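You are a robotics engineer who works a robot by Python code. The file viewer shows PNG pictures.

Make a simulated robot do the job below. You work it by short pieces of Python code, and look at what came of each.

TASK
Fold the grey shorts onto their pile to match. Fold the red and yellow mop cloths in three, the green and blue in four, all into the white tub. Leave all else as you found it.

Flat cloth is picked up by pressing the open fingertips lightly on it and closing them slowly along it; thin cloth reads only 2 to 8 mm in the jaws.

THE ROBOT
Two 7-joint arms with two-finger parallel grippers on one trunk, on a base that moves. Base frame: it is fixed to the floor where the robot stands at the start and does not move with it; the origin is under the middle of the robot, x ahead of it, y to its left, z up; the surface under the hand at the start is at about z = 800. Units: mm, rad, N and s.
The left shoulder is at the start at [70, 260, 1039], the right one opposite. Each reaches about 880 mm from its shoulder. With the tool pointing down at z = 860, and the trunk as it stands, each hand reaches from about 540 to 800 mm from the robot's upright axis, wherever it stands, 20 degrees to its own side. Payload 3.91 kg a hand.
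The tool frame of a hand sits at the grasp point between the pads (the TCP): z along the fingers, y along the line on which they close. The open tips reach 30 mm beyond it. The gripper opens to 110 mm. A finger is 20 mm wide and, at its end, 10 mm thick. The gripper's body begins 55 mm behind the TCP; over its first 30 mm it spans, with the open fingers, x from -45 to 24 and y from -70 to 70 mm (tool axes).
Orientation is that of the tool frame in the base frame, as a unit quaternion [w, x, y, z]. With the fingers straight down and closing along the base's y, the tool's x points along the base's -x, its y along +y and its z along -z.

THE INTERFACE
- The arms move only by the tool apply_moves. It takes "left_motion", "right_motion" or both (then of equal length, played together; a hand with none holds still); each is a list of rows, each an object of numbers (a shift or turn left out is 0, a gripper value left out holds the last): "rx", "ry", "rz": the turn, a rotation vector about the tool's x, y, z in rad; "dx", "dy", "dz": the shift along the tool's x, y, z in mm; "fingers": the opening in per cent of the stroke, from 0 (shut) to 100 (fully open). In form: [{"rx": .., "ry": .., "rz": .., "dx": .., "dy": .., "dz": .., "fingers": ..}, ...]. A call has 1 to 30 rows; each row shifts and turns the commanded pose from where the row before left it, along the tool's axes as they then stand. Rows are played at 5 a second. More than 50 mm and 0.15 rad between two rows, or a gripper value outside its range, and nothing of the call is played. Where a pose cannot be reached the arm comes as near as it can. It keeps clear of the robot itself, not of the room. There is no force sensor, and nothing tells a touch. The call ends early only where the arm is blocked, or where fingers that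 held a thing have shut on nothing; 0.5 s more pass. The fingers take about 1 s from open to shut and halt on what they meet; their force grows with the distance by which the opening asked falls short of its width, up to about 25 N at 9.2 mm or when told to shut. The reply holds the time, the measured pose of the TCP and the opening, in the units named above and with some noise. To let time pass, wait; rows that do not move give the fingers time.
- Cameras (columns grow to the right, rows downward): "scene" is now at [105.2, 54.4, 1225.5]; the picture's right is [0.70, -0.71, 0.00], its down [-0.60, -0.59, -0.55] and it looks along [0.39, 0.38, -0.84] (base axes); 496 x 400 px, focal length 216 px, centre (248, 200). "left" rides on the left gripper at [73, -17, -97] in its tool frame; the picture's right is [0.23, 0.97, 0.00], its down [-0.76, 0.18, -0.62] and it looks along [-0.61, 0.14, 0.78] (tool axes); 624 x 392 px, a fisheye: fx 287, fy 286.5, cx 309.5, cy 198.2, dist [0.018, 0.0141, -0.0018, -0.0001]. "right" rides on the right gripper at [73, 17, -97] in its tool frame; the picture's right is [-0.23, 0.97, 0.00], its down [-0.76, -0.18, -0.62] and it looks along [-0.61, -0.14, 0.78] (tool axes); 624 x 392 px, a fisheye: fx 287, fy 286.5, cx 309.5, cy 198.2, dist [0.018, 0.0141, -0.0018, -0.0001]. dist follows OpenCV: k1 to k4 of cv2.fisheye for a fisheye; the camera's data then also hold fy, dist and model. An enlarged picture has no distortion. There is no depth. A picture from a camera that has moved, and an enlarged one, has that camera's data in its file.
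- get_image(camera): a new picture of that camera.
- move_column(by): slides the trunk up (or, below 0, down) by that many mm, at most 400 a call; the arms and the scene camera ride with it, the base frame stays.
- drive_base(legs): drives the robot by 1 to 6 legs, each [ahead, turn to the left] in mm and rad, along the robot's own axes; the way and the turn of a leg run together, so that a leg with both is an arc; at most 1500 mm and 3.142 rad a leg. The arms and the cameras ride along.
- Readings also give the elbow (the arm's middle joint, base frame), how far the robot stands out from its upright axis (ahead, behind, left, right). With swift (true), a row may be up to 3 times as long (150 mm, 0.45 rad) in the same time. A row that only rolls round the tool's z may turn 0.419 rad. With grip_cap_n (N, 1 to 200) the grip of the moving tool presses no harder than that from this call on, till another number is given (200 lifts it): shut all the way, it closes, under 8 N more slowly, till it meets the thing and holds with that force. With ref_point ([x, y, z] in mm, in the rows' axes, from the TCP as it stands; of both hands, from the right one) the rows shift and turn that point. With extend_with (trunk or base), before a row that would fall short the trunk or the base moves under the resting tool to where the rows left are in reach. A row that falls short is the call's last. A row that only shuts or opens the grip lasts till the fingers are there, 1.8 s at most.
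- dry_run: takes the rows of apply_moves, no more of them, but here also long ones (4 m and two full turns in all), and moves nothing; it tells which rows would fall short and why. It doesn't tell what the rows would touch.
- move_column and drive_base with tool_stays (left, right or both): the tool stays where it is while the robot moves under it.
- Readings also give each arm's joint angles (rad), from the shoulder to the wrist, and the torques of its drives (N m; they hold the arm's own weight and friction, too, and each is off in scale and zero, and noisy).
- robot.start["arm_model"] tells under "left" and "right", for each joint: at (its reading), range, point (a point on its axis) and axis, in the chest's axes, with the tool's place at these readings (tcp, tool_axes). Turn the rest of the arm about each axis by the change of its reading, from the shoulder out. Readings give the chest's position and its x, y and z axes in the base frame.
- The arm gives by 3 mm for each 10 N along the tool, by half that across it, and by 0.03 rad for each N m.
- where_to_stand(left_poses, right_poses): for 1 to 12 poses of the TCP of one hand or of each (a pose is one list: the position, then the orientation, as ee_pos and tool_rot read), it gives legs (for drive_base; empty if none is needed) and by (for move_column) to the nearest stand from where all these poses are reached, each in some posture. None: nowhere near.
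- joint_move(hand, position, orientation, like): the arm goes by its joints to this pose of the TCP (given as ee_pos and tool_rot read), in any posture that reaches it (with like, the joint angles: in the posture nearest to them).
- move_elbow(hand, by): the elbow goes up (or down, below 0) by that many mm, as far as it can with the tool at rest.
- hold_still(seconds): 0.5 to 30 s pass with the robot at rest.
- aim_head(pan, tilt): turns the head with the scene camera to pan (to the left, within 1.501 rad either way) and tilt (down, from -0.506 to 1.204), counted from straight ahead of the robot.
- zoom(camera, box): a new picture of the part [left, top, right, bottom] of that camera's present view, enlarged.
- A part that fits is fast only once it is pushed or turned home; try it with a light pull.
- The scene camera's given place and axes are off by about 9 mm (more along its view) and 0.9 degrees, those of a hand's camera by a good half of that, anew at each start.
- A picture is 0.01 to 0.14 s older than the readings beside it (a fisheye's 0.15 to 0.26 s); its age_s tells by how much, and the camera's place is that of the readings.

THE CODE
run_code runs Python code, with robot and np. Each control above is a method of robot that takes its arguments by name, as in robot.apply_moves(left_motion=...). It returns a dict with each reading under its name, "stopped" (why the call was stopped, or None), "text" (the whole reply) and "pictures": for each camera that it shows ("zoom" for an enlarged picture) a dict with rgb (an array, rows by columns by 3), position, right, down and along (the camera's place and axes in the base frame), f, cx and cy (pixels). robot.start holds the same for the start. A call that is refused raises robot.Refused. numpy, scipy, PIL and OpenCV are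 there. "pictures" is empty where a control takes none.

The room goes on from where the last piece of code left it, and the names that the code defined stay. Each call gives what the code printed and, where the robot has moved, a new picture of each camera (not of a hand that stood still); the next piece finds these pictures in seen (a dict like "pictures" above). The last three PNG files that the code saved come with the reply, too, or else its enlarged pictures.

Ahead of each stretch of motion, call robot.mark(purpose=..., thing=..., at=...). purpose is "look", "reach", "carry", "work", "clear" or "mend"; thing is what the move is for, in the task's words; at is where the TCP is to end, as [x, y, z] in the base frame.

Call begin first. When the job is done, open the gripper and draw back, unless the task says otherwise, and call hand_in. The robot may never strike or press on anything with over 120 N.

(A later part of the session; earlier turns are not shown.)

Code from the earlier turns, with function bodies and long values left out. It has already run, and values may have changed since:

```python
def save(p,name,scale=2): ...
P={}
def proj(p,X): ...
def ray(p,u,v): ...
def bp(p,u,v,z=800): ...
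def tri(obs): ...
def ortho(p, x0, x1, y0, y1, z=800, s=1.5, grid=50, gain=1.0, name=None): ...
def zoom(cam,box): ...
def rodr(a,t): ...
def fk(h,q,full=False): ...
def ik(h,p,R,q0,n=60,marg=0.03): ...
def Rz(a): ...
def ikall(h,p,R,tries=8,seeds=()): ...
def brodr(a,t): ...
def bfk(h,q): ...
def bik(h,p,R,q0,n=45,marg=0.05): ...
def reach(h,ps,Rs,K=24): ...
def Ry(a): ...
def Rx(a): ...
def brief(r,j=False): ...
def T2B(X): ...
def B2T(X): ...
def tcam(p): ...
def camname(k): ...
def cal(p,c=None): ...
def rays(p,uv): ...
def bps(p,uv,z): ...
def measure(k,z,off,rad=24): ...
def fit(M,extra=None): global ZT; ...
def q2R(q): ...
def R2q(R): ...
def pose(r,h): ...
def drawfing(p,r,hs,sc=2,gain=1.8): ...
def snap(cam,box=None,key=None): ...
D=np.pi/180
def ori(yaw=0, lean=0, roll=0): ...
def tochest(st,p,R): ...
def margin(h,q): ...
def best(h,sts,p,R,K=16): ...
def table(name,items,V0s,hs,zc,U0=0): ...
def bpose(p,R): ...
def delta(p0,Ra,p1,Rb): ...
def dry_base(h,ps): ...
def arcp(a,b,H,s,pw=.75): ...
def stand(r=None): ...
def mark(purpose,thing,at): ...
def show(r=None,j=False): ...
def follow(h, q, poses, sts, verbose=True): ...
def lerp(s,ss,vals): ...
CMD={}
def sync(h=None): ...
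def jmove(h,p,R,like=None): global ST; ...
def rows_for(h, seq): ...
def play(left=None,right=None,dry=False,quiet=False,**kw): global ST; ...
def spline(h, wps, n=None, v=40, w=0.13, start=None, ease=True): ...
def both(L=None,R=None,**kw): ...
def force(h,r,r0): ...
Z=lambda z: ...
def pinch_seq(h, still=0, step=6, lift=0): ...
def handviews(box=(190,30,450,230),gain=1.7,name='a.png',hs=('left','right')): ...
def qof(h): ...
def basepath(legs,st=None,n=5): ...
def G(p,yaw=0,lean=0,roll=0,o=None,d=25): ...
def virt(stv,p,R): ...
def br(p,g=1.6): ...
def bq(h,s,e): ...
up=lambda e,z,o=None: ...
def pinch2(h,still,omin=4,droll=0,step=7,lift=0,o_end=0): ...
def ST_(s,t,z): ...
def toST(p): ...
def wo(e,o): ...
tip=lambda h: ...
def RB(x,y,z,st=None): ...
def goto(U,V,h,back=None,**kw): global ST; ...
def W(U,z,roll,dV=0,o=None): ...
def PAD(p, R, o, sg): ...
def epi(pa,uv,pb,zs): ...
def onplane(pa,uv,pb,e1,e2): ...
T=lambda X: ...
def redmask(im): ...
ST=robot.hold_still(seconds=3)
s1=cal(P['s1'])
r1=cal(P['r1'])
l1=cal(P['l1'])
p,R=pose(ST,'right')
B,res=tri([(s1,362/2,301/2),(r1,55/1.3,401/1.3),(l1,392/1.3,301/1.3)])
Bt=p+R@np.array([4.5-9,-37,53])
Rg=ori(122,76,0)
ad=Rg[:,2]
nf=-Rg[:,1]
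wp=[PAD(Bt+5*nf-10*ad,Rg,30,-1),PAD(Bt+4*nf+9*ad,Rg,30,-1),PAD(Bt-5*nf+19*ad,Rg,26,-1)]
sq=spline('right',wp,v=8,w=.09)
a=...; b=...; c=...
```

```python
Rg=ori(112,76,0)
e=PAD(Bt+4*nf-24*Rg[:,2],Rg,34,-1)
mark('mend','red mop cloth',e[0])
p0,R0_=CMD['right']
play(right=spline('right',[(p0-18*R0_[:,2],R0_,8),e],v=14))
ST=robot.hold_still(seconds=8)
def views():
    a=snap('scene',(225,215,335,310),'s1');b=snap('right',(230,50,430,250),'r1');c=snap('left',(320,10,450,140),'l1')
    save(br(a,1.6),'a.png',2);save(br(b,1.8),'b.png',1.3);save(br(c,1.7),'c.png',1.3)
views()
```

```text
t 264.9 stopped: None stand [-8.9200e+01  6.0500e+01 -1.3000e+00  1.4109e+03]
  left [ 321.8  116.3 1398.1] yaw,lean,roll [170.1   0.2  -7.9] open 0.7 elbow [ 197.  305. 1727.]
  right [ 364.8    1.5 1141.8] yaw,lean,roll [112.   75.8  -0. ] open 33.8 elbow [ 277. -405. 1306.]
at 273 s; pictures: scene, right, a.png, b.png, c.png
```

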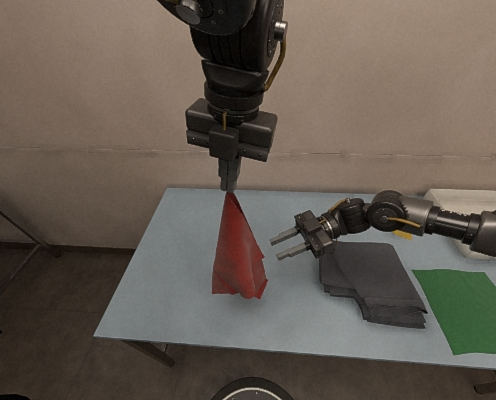

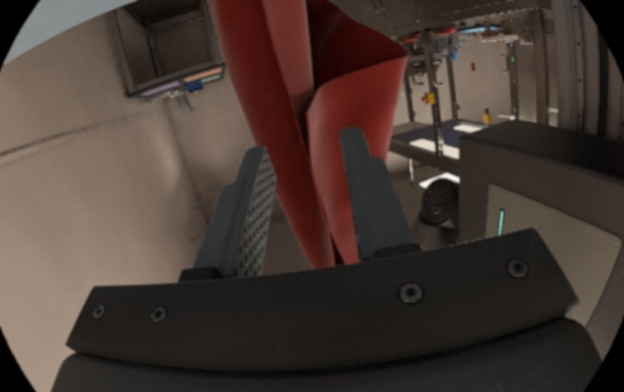

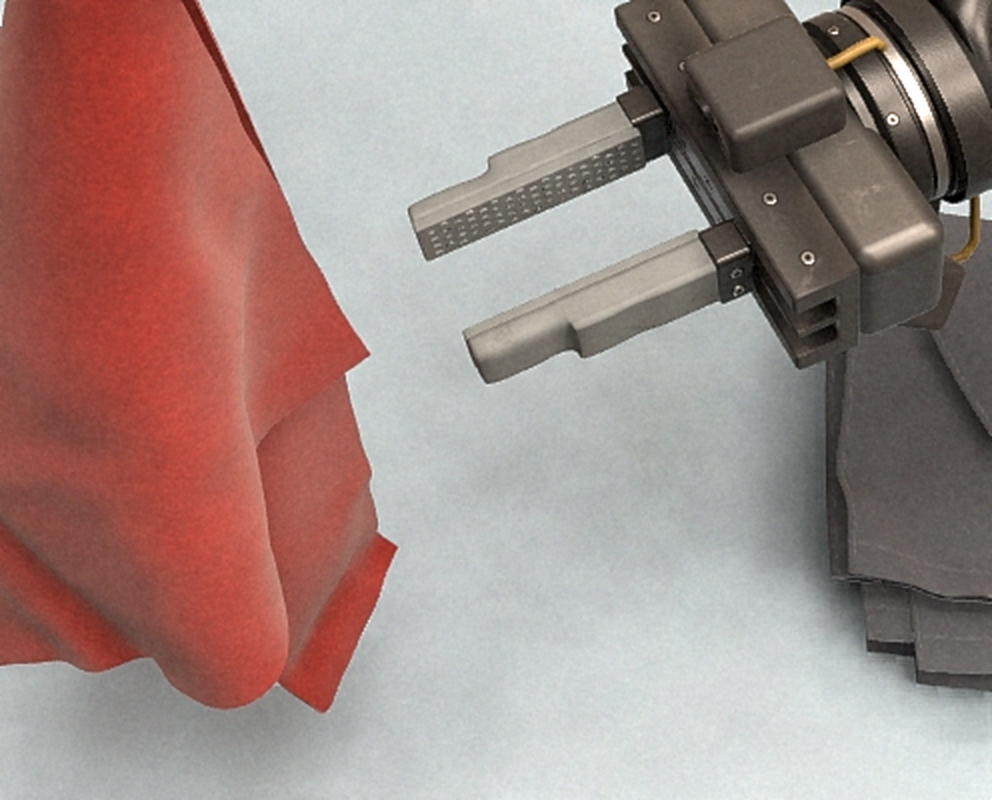

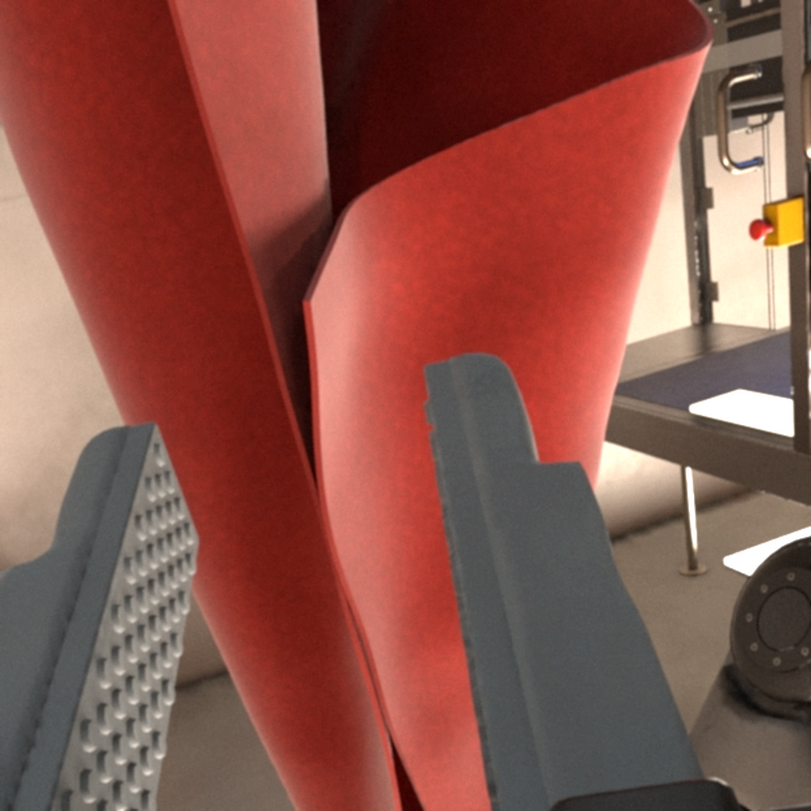

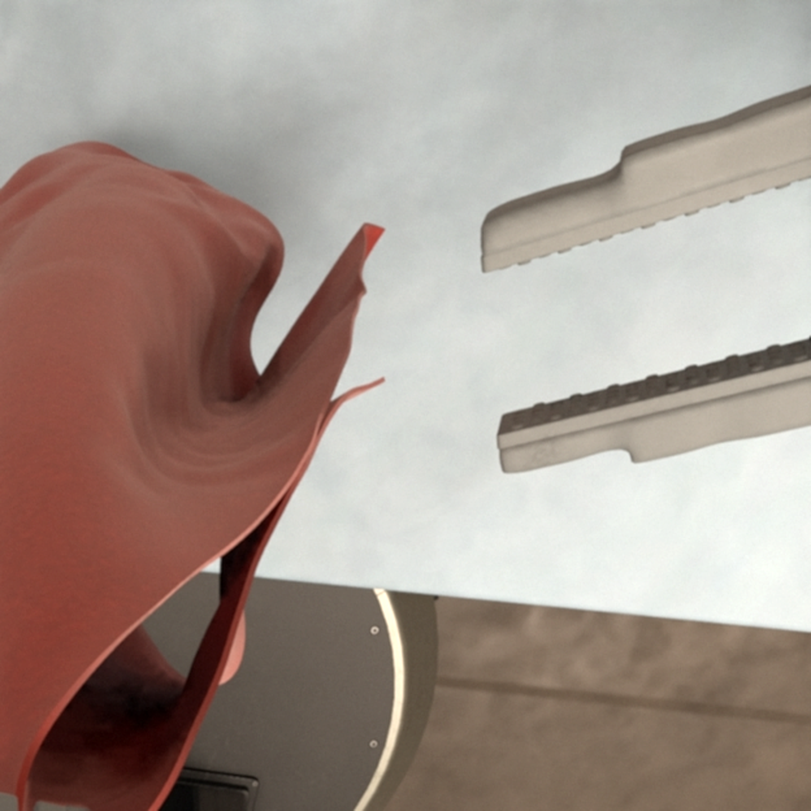

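```python
s1=cal(P['s1']);r1=cal(P['r1']);l1=cal(P['l1'])
p,R=pose(ST,'right')
F,res=tri([(s1,415/2,230/2),(r1,196/1.3,540/1.3),(l1,483/1.3,271/1.3)]);print('far pad upper corner',T(F),res)
off=np.array([-10,-17,30])-T(F);print(off)
B,res=tri([(s1,370/2,354/2),(r1,308/1.3,301/1.3),(l1,384/1.3,380/1.3)]);print('B',B,T(B)+off,res)
for uv in[(330,245),(355,200),(420,162)]:
    print('BC',T(onplane(r1,np.array(uv)/1.3,s1,(370/2,354/2),(290/2,412/2)))+off)
for uv in[(312,360),(316,450),(325,530)]:
    print('AB',T(onplane(r1,np.array(uv)/1.3,s1,(370/2,354/2),(300/2,235/2)))+off)
for uv in[(250,265),(275,345),(300,440),(320,520)]:
    print('AD',T(onplane(r1,np.array(uv)/1.3,l1,(350/1.3,350/1.3),(312/1.3,440/1.3)))+off)
```

```text
far pad upper corner [ -7.1 -19.9  29.2] [array([-2.4, -2.4]), array([-14.7,  -4.1]), array([ 4.4, 14.1])]
[-2.9  2.9  0.8]
B [ 344.7788162    49.04695167 1115.64005978] [ 9.8  3.5 57.3] [array([-2.8, -3.8]), array([-11.5,  -8. ]), array([ 5.2, 12.7])]
BC [10.8  9.2 69.9]
BC [11.  13.6 88.3]
BC [  4.3  26.2 125.6]
AB [-1.3  3.8 57.5]
AB [-17.    0.8  58.7]
AB [-33.2  -1.3  59.8]
AD [10.5 -3.5 70.1]
AD [-2.8 -2.8 69.6]
AD [-19.9  -2.7  68.4]
AD [-35.8  -2.7  67.2]
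at 273 s; pictures: none, as the robot has not moved
```

```python
Bw=p+R@np.array([9.8-8,3.5,57.3]);ADw=p+R@np.array([1.8,-2.9,69.6])
Rg=ori(98,76,0);dep=(ADw-Bw)@Rg[:,2];print(dep)
e=(Bw+Rg[:,2]*(dep-1.5-30)+Rg[:,1]*3,Rg,32)
mark('reach','red mop cloth',e[0])
play(right=spline('right',[e],v=14,w=.08))
views()
```

```text
13.45649879570621
t 274.9 stopped: None stand [-8.9300e+01  6.0200e+01 -1.3000e+00  1.4102e+03]
  left [ 321.7  115.9 1398.1] yaw,lean,roll [ 1.701e+02  1.000e-01 -8.000e+00] open 0.7 elbow [ 196.  305. 1727.]
  right [ 339.9   31.9 1130.2] yaw,lean,roll [98.2 75.8  0.1] open 31.0 elbow [ 252. -421. 1272.]
at 275 s; pictures: scene, right, a.png, b.png, c.png
```

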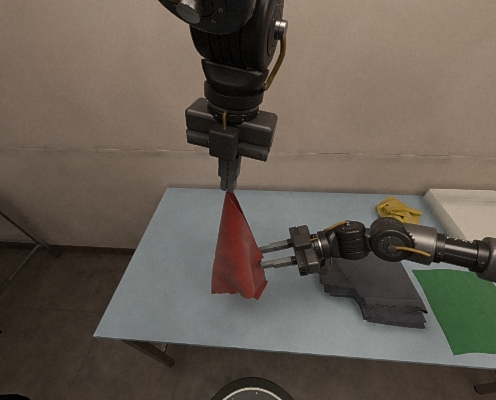

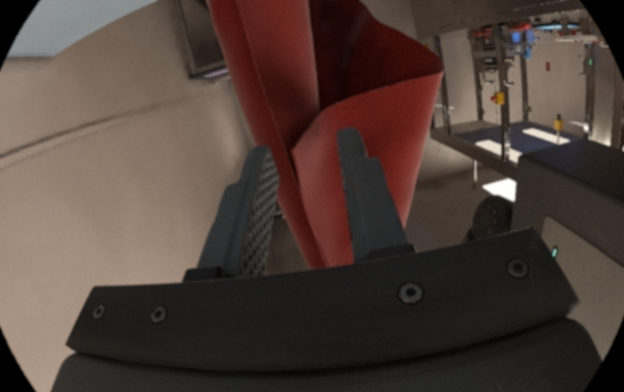

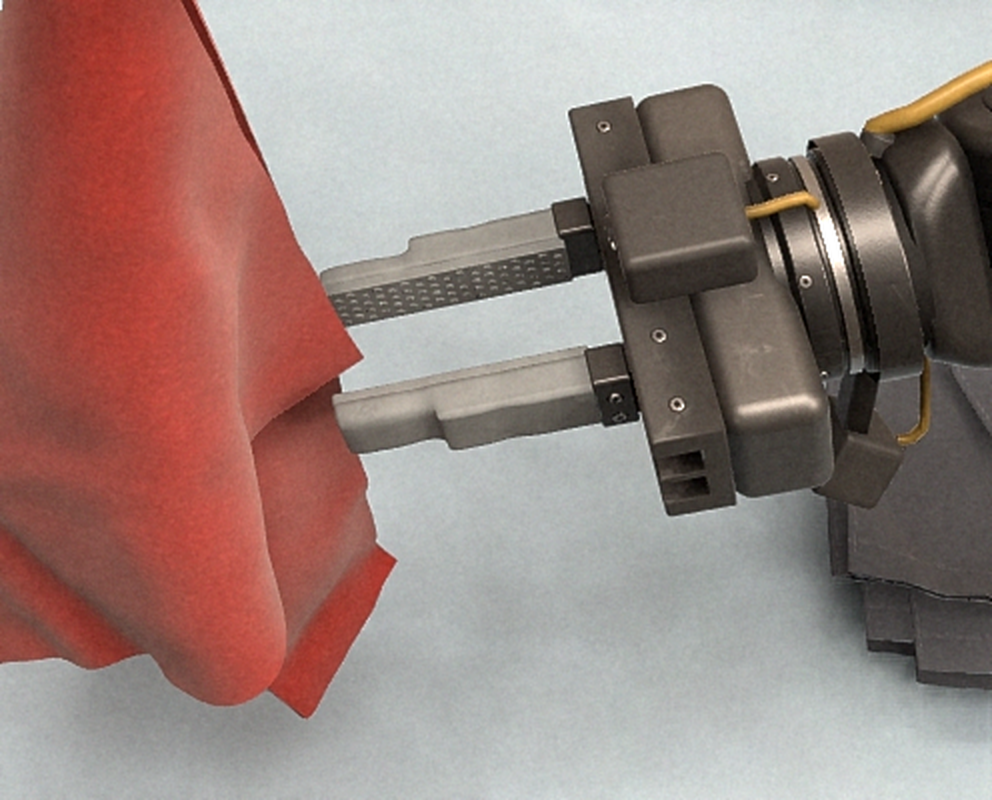

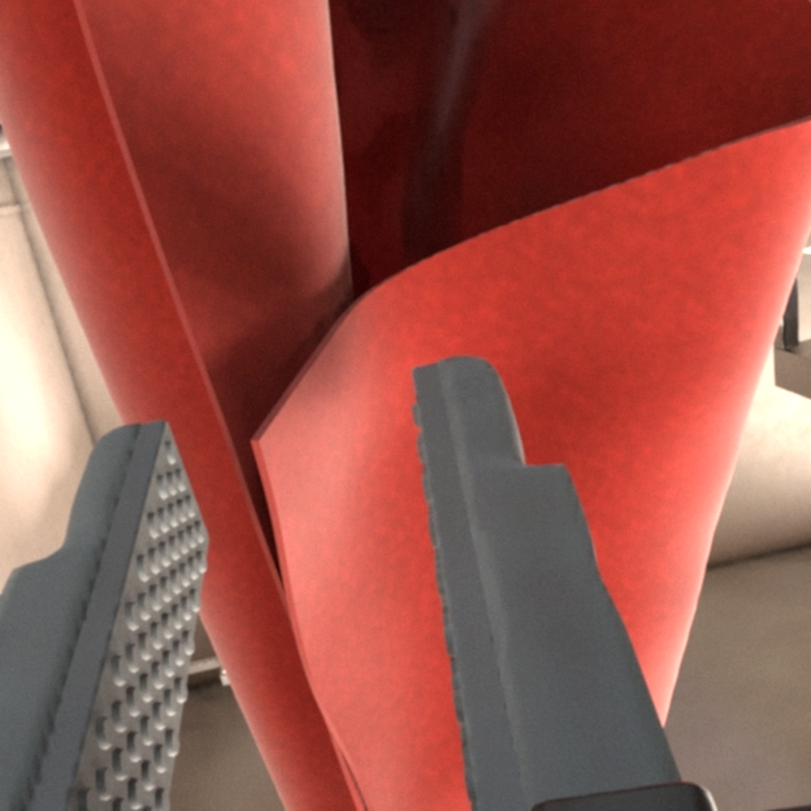

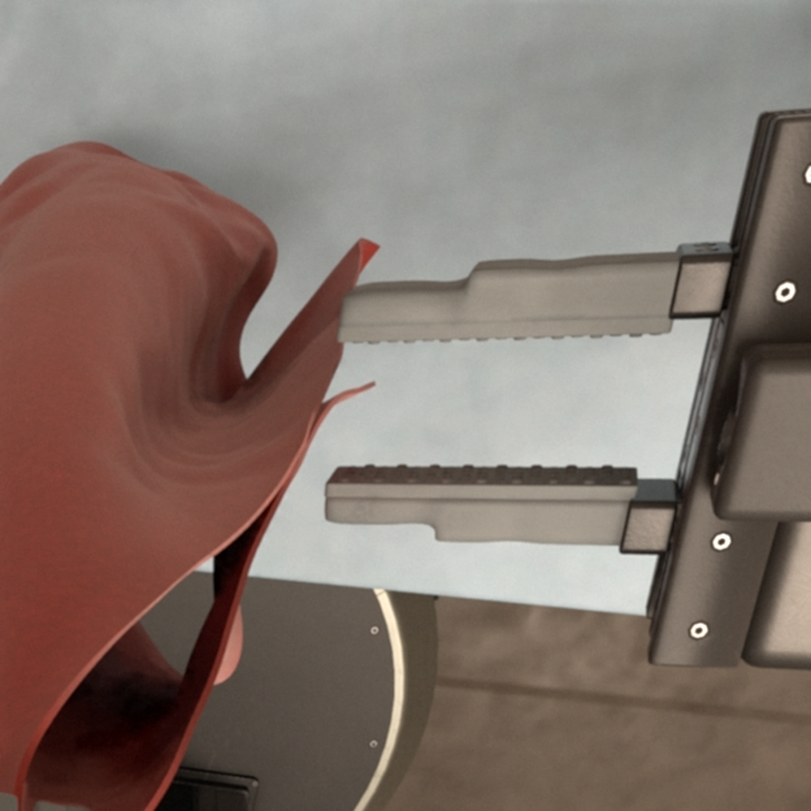

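```python
p0,R_=CMD['right']
sq=[(p0+R_[:,2]*min(2.2,1.1*(i+1)),R_,o) for i,o in enumerate([25,17,9,0,0,0])]
play(right=sq);views()
```

```text
t 281.1 stopped: None stand [-8.9400e+01  6.0300e+01 -1.3000e+00  1.4102e+03]
  left [ 321.6  116.  1398.1] yaw,lean,roll [ 1.701e+02  1.000e-01 -8.000e+00] open 0.7 elbow [ 196.  305. 1727.]
  right [ 339.4   34.3 1129.5] yaw,lean,roll [98.2 75.8  0.1] open 2.6 elbow [ 252. -420. 1271.]
at 281 s; pictures: scene, right, a.png, b.png, c.png
```

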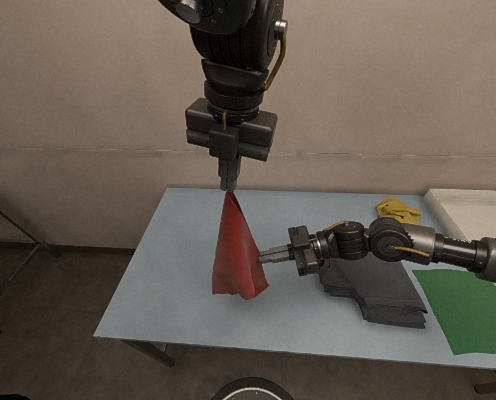

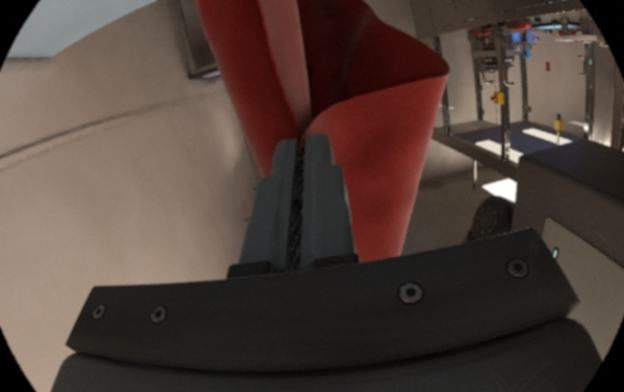

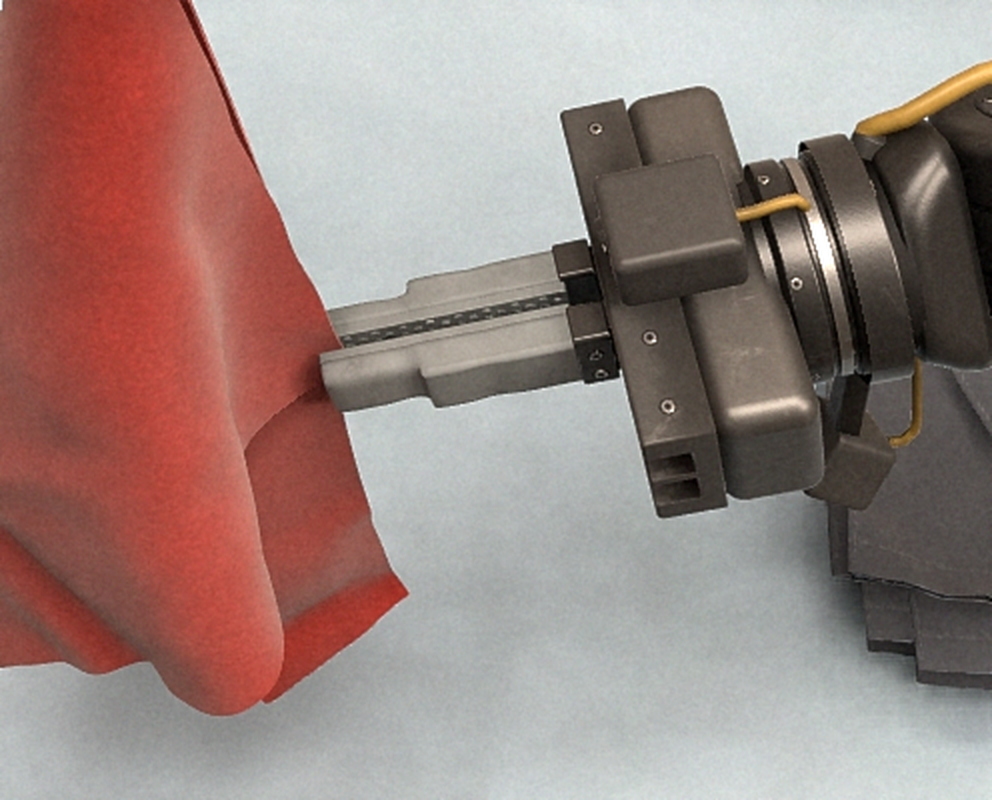

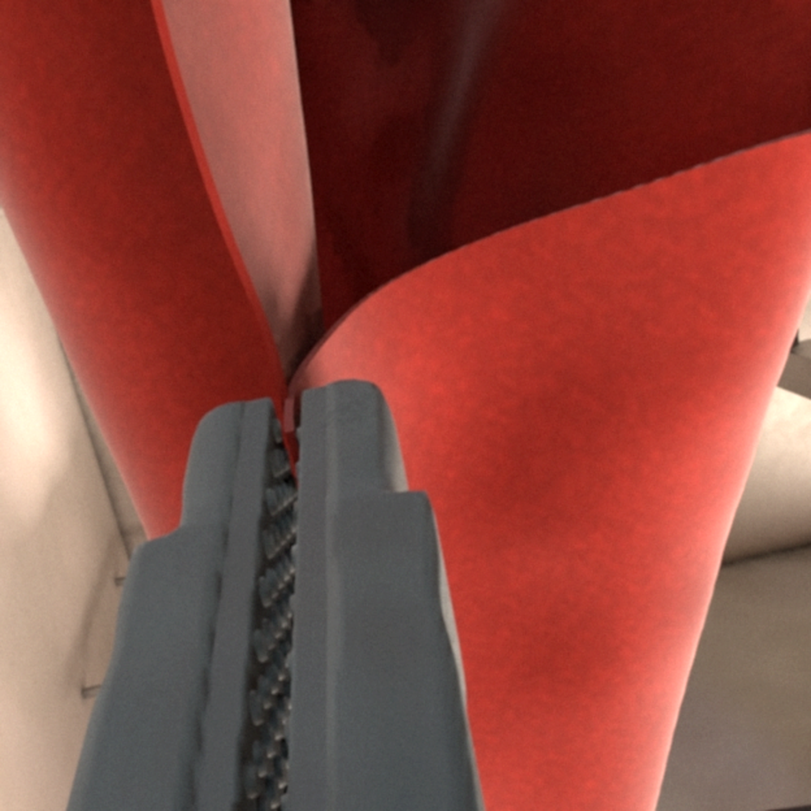

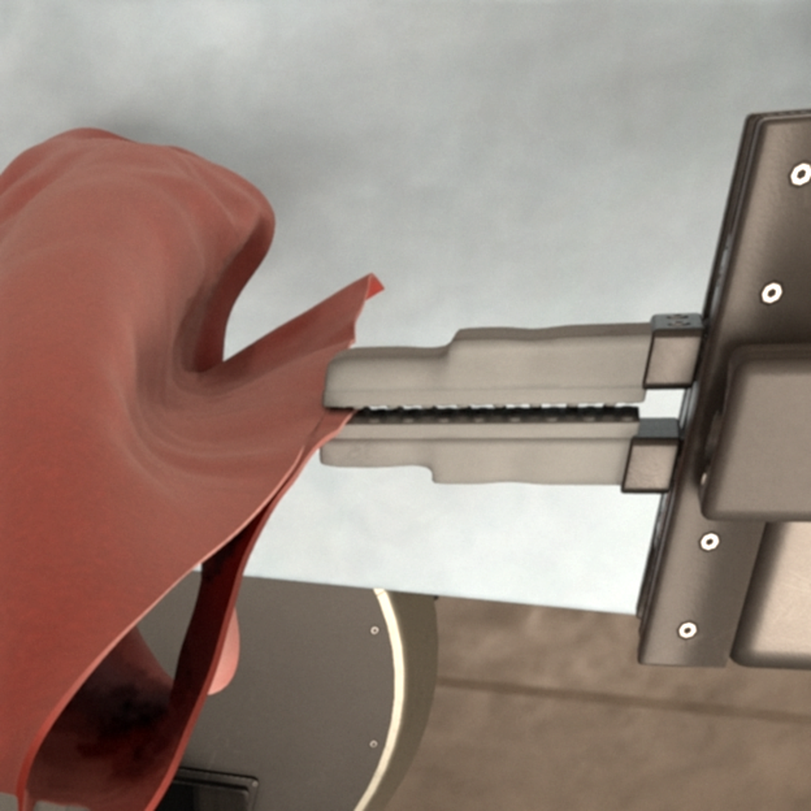

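```python
print(tip('left'),tip('right'),np.linalg.norm(tip('left')-tip('right')))
e=G((335,5,1150),96,66,0,d=30)
mark('work','red mop cloth',e[0])
play(right=spline('right',[e],v=18,w=.08));views()
```

```text
[ 322.18637994  120.76631846 1368.        ] [ 335.93884138   64.31170187 1122.60341413] 252.18195471958805
t 282.8 stopped: None stand [-8.9300e+01  6.0200e+01 -1.3000e+00  1.4102e+03]
  left [ 321.6  116.  1398.2] yaw,lean,roll [ 1.701e+02  1.000e-01 -8.000e+00] open 0.7 elbow [ 196.  305. 1727.]
  right [ 337.4  -23.7 1162.5] yaw,lean,roll [96.1 66.   0.1] open 2.6 elbow [ 235. -464. 1324.]
at 284 s; pictures: scene, right, a.png, b.png, c.png
```

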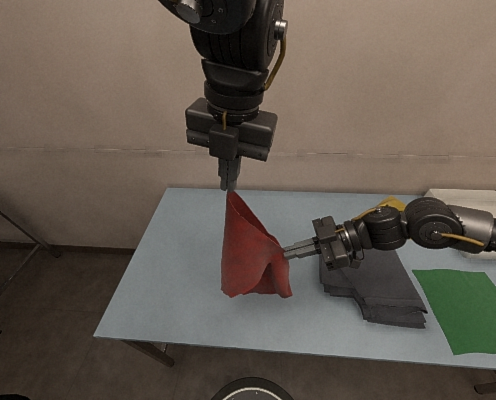

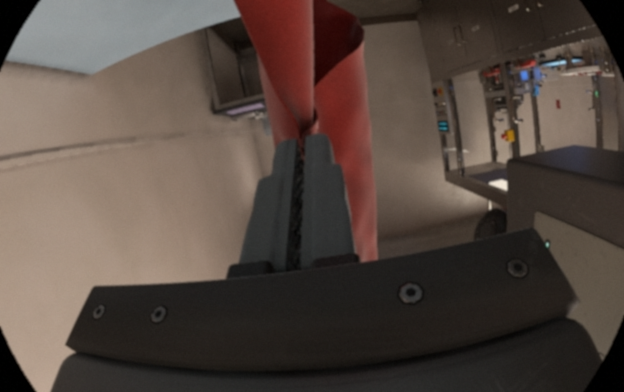

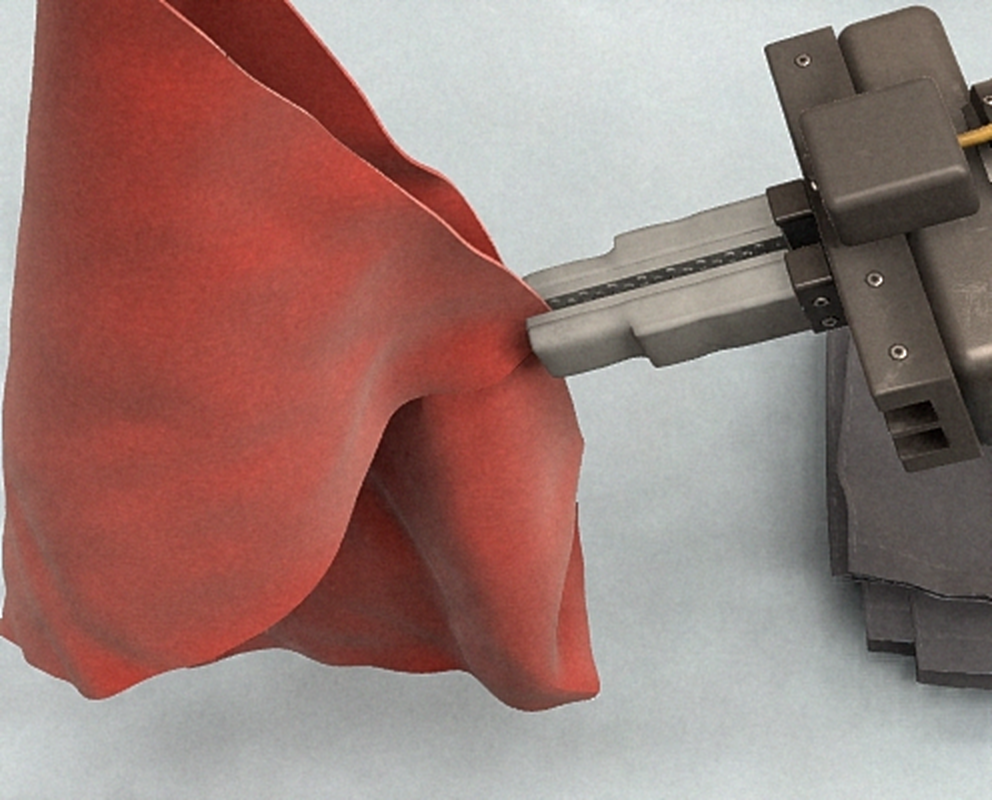

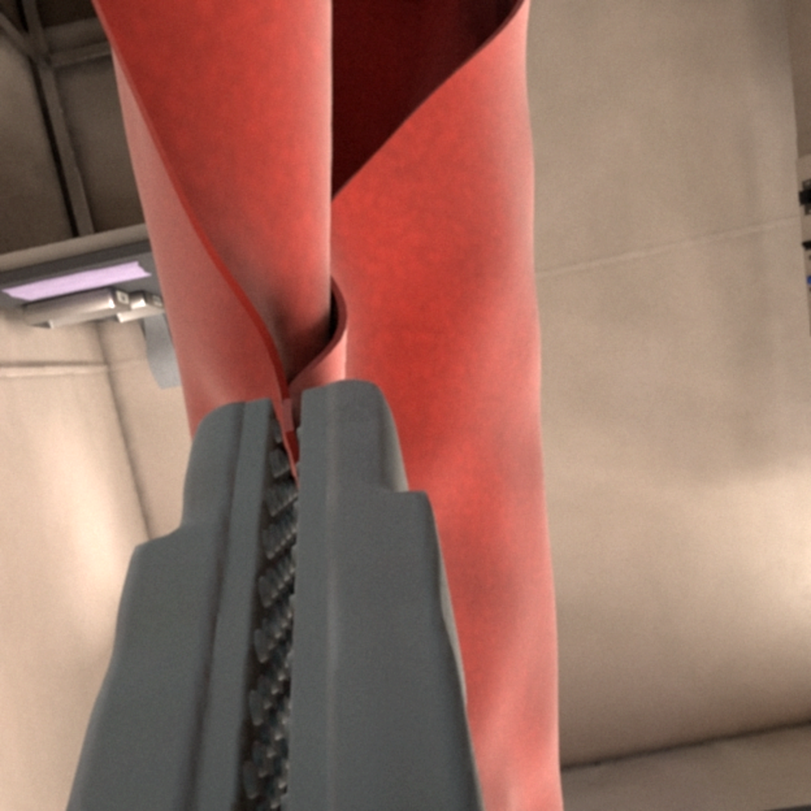

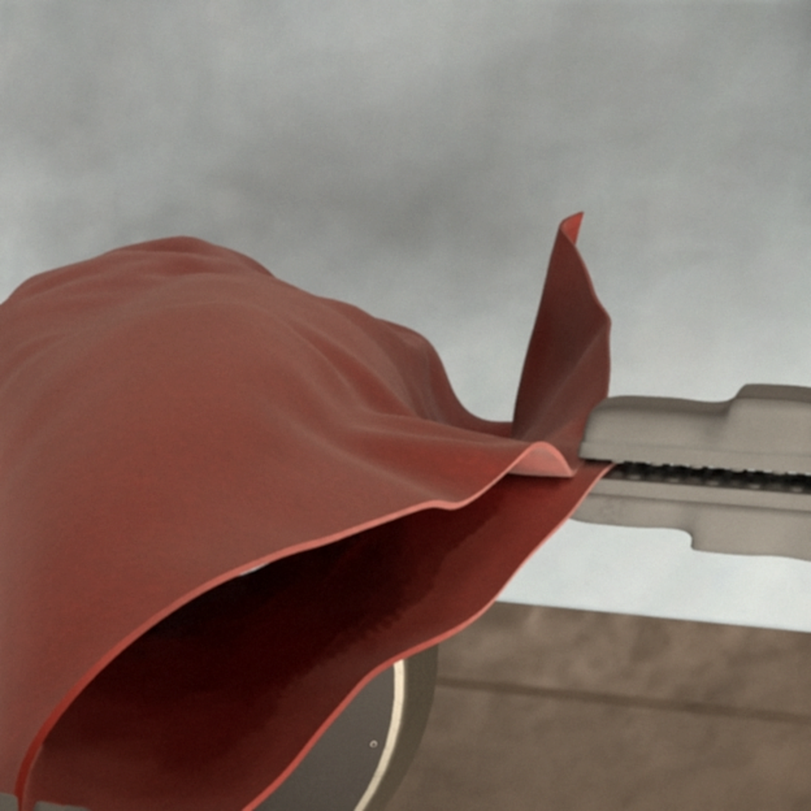

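```python
xs=np.arange(280,841,40)
print('x     ',xs)
for zc in(1180,1250,1320,1410):
  for z,roll in[(803,-25),(803,0),(803,35),(950,0),(1250,0)]:
    e=G((0,130,z),-90,20,roll,d=30)
    sts=[(-x,0,0,zc) for x in xs]
    m,q=best('left',sts,e[0],e[1],K=24)
    print(zc,z,'%4d'%roll,' '.join('%4.2f'%v if v>0 else '  - ' for v in m))
```

```text
x      [280 320 360 400 440 480 520 560 600 640 680 720 760 800 840]
1180 803  -25 0.27 0.40 0.24 0.25 0.27 0.35 0.14 0.04   -  0.06   -    -    -    -    - 
1180 803    0   -  0.07 0.20 0.24 0.23 0.22 0.19 0.07 0.43 0.22 0.22 0.11   -    -    - 
1180 803   35   -    -    -  0.07 0.17 0.29 0.42 0.54 0.55 0.44 0.70 0.67 0.58 0.45 0.08
1180 950    0   -    -  0.04 0.18 0.15 0.35 0.13 0.29 0.08 0.20 0.11 0.07   -    -    - 
1180 1250    0 0.25 0.26 0.28 0.37 0.10 0.36 0.02 0.02   -    -    -    -    -    -    - 
1250 803  -25 0.39 0.10 0.20 0.39 0.08 0.08 0.07   -  0.03   -    -    -    -    -    - 
1250 803    0 0.14 0.22 0.36 0.39 0.34 0.33 0.42 0.20 0.44 0.43 0.15   -    -    -    - 
1250 803   35 0.06 0.11 0.17 0.25 0.35 0.46 0.57 0.69 0.81 0.77 0.69 0.62 0.51 0.20   - 
1250 950    0   -    -  0.08 0.23 0.37 0.51 0.10 0.07 0.04 0.18 0.13 0.12   -    -    - 
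1250 1250    0 0.06 0.16 0.28 0.09 0.22 0.22 0.11 0.11 0.05   -    -    -    -    -    - 
1320 803  -25 0.40 0.06 0.52 0.10 0.12 0.07 0.19 0.03   -    -    -    -    -    -    - 
1320 803    0 0.35 0.44 0.33 0.49 0.37 0.33 0.45 0.14 0.45 0.20 0.08   -    -    -    - 
1320 803   35 0.29 0.33 0.38 0.45 0.54 0.64 0.74 0.80 0.76 0.70 0.63 0.53 0.27   -    - 
1320 950    0   -  0.06 0.19 0.33 0.11 0.33 0.20 0.59 0.19 0.29 0.12 0.07   -    -    - 
1320 1250    0   -  0.02 0.15 0.29 0.43 0.47 0.31 0.17 0.16 0.05   -    -    -    -    - 
1410 803  -25 0.46 0.17 0.39 0.52 0.18 0.10 0.07   -    -    -    -    -    -    -    - 
1410 803    0 0.64 0.73 0.77 0.63 0.61 0.64 0.46 0.45 0.17   -    -    -    -    -    - 
1410 803   35 0.63 0.65 0.70 0.76 0.83 0.80 0.74 0.71 0.63 0.57 0.46   -    -    -    - 
1410 950    0 0.18 0.21 0.31 0.48 0.48 0.36 0.45 0.36 0.53 0.21 0.12   -    -    -    - 
1410 1250    0   -    -  0.04 0.19 0.15 0.22 0.09 0.07 0.43 0.12 0.19   -    -    -    -
at 284 s; pictures: none, as the robot has not moved
```

```python
A0=tip('left');B0=tip('right');M0=(A0+B0)/2;M1=np.array([345,75,1295.]);d0=A0-B0;a0=np.arctan2(d0[2],d0[1]);L0=np.linalg.norm(d0);print(L0,a0/D)
Lw=[];Rw=[]
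for f_ in(.25,.5,.75,1):
    a_=a0*(1-f_);L_=L0+(230-L0)*min(1,f_*1.3);M=M0+(M1-M0)*f_;dv=np.array([d0[0]*(1-f_),L_*np.cos(a_),L_*np.sin(a_)])/2
    Lw.append(G(M+dv,170+100*f_,32*f_,-8*(1-f_),d=30));Rw.append(G(M-dv,96-6*f_,66-20*f_,0,d=30))
sq=both(Lw,Rw,v=25,w=.11);print(len(sq['left']))
if play(**sq,dry=True):
    mark('work','red mop cloth',Rw[-1][0]);play(**sq);show(j=True)
    a=snap('scene',(160,150,340,300),'s1');save(br(a,1.5),'a.png',2);handviews(name='b.png',box=(210,40,410,240))
```

```text
247.16397259655628 62.02999251301251
20
dry: every row is in reach
t 288.2 stopped: None stand [-8.9400e+01  5.9900e+01 -1.3000e+00  1.4117e+03]
  left [ 344.3  204.9 1321.3] yaw,lean,roll [-89.9  32.1  -0.1] open 0.7 elbow [ 232.  565. 1564.]
  right [ 344.2  -62.5 1315.5] yaw,lean,roll [90.  46.  -0.1] open 2.6 elbow [ 237. -469. 1470.]
t 288.2 stopped: None stand [-8.9400e+01  5.9900e+01 -1.3000e+00  1.4117e+03]
  left [ 344.3  204.9 1321.3] yaw,lean,roll [-89.9  32.1  -0.1] open 0.7 elbow [ 232.  565. 1564.]
     q [2.171, 0.803, -1.908, 2.222, -0.798, 0.414, 1.651] tau [15.93, -3.99, 8.08, -3.12, 1.09, -0.05, -0.01]
  right [ 344.2  -62.5 1315.5] yaw,lean,roll [90.  46.  -0.1] open 2.6 elbow [ 237. -469. 1470.]
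     q [1.775, 0.841, -1.508, 2.196, -0.834, 0.339, 1.571] tau [17.64, -1.94, 7.24, -1.36, 1.55, -0.03, -0.16]
at 290 s; pictures: scene, right, left, a.png, b.png
```

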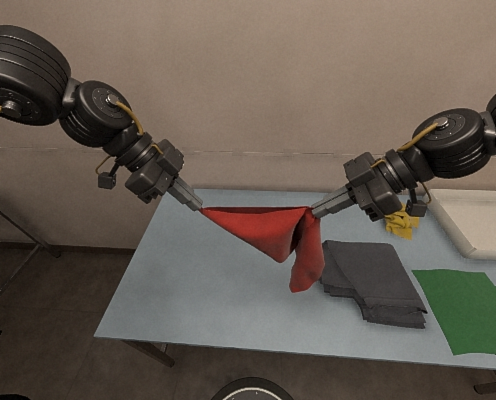

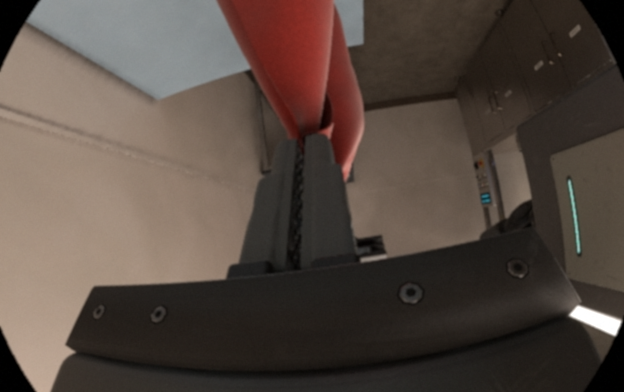

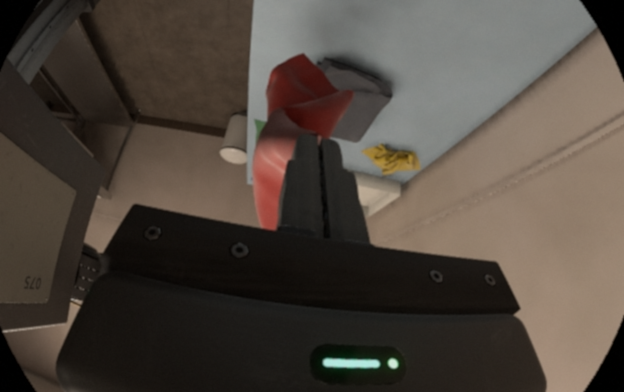

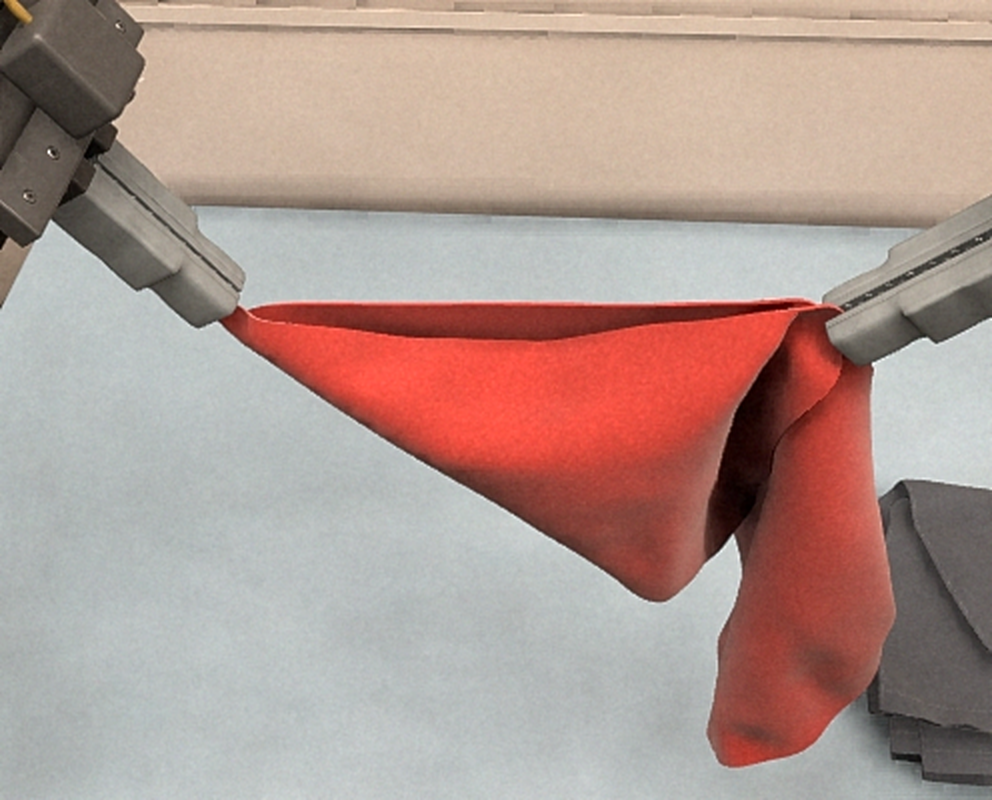

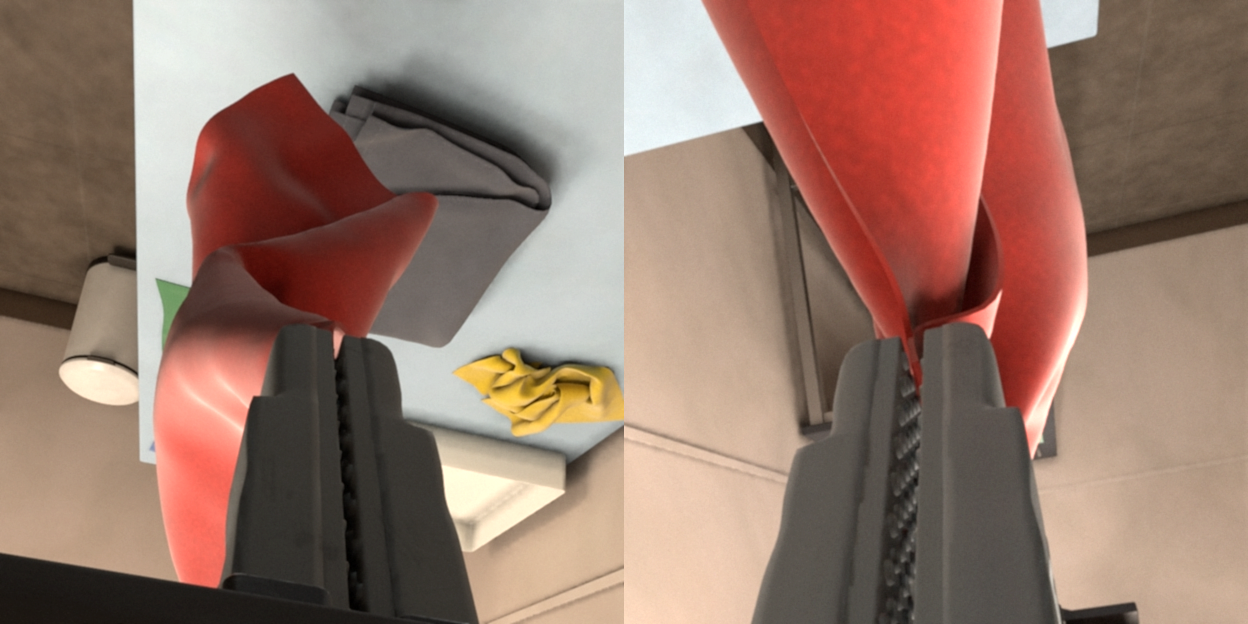

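```python
p0,R_=CMD['right'];mark('mend','red mop cloth',p0+[0,-10,0])
sq=[(p0+np.array([0,-dv,0]),R_,None) for dv in(0,0,2,4,6,8,10)]
play(right=sq,grip_cap_n=3)
a=snap('scene',(190,170,330,290),'s1');save(br(a,1.5),'a.png',2);handviews(name='b.png',box=(250,80,370,200))
```

```text
t 291.4 stopped: None stand [-8.9300e+01  6.0400e+01 -1.3000e+00  1.4117e+03]
  left [ 344.4  205.2 1321.2] yaw,lean,roll [-90.   32.2   0. ] open 0.7 elbow [ 232.  565. 1564.]
  right [ 344.7  -72.8 1315.1] yaw,lean,roll [90.  46.  -0.1] open 2.6 elbow [ 230. -477. 1468.]
at 294 s; pictures: scene, right, a.png, b.png
```

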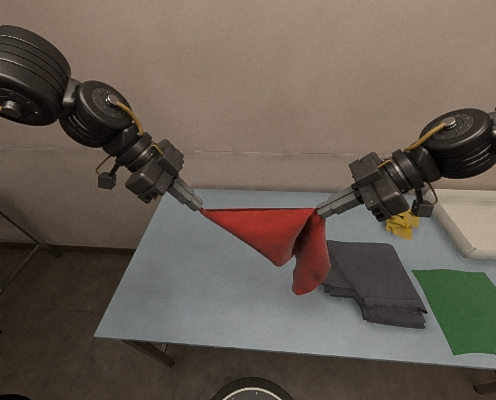

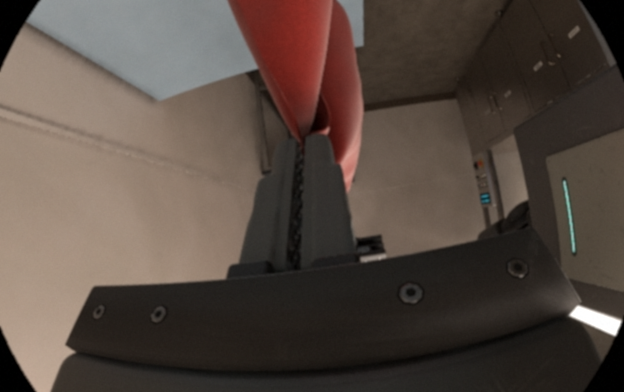

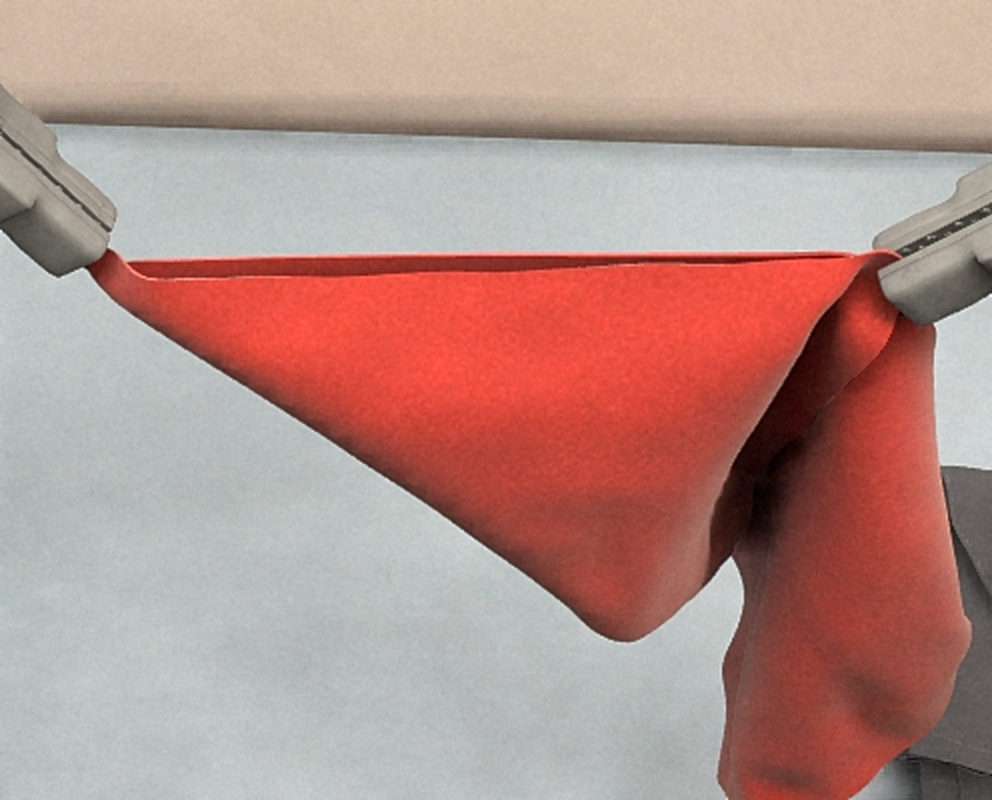

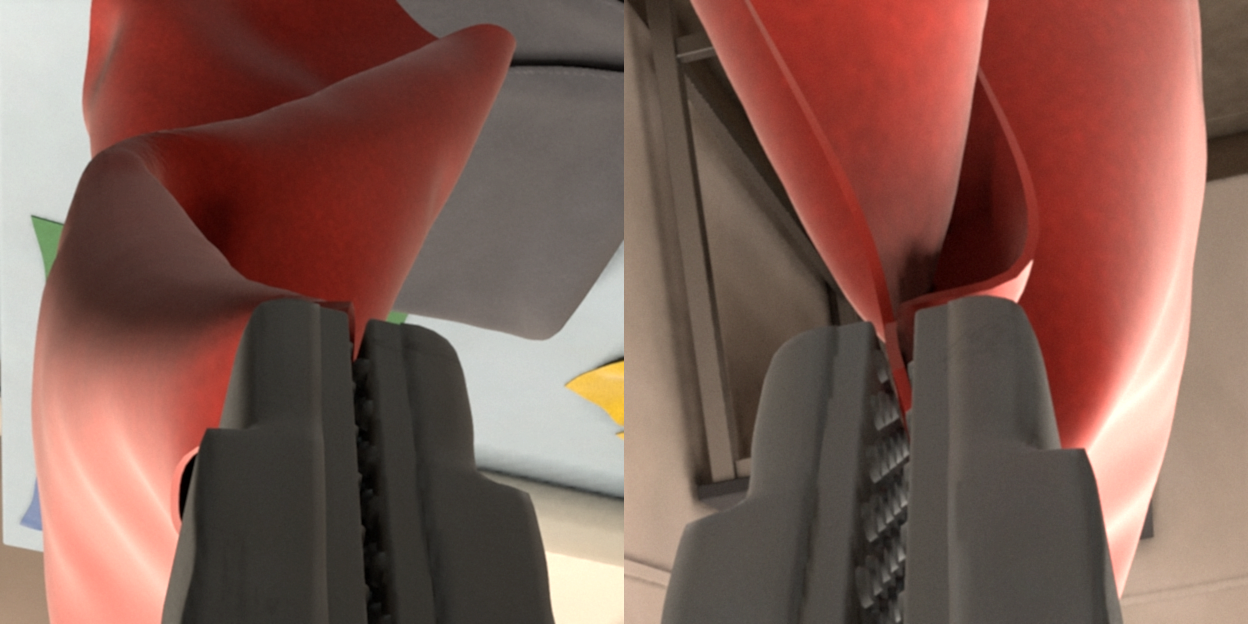

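```python
p0,R_=CMD['right']
sq=[(p0+np.array([0,-dv,0]),R_,None) for dv in(2,4,6,7)]
play(right=sq)
a=snap('scene',(190,170,330,290),'s1');save(br(a,1.5),'a.png',2);handviews(name='b.png',box=(250,80,370,200))
```

```text
t 298.0 stopped: None stand [-8.9300e+01  6.0500e+01 -1.3000e+00  1.4117e+03]
  left [ 344.5  205.1 1321.1] yaw,lean,roll [-89.9  32.4  -0. ] open 0.7 elbow [ 232.  565. 1564.]
  right [ 344.8  -78.7 1315. ] yaw,lean,roll [90.1 46.  -0.3] open 2.6 elbow [ 226. -481. 1467.]
at 299 s; pictures: scene, right, a.png, b.png
```

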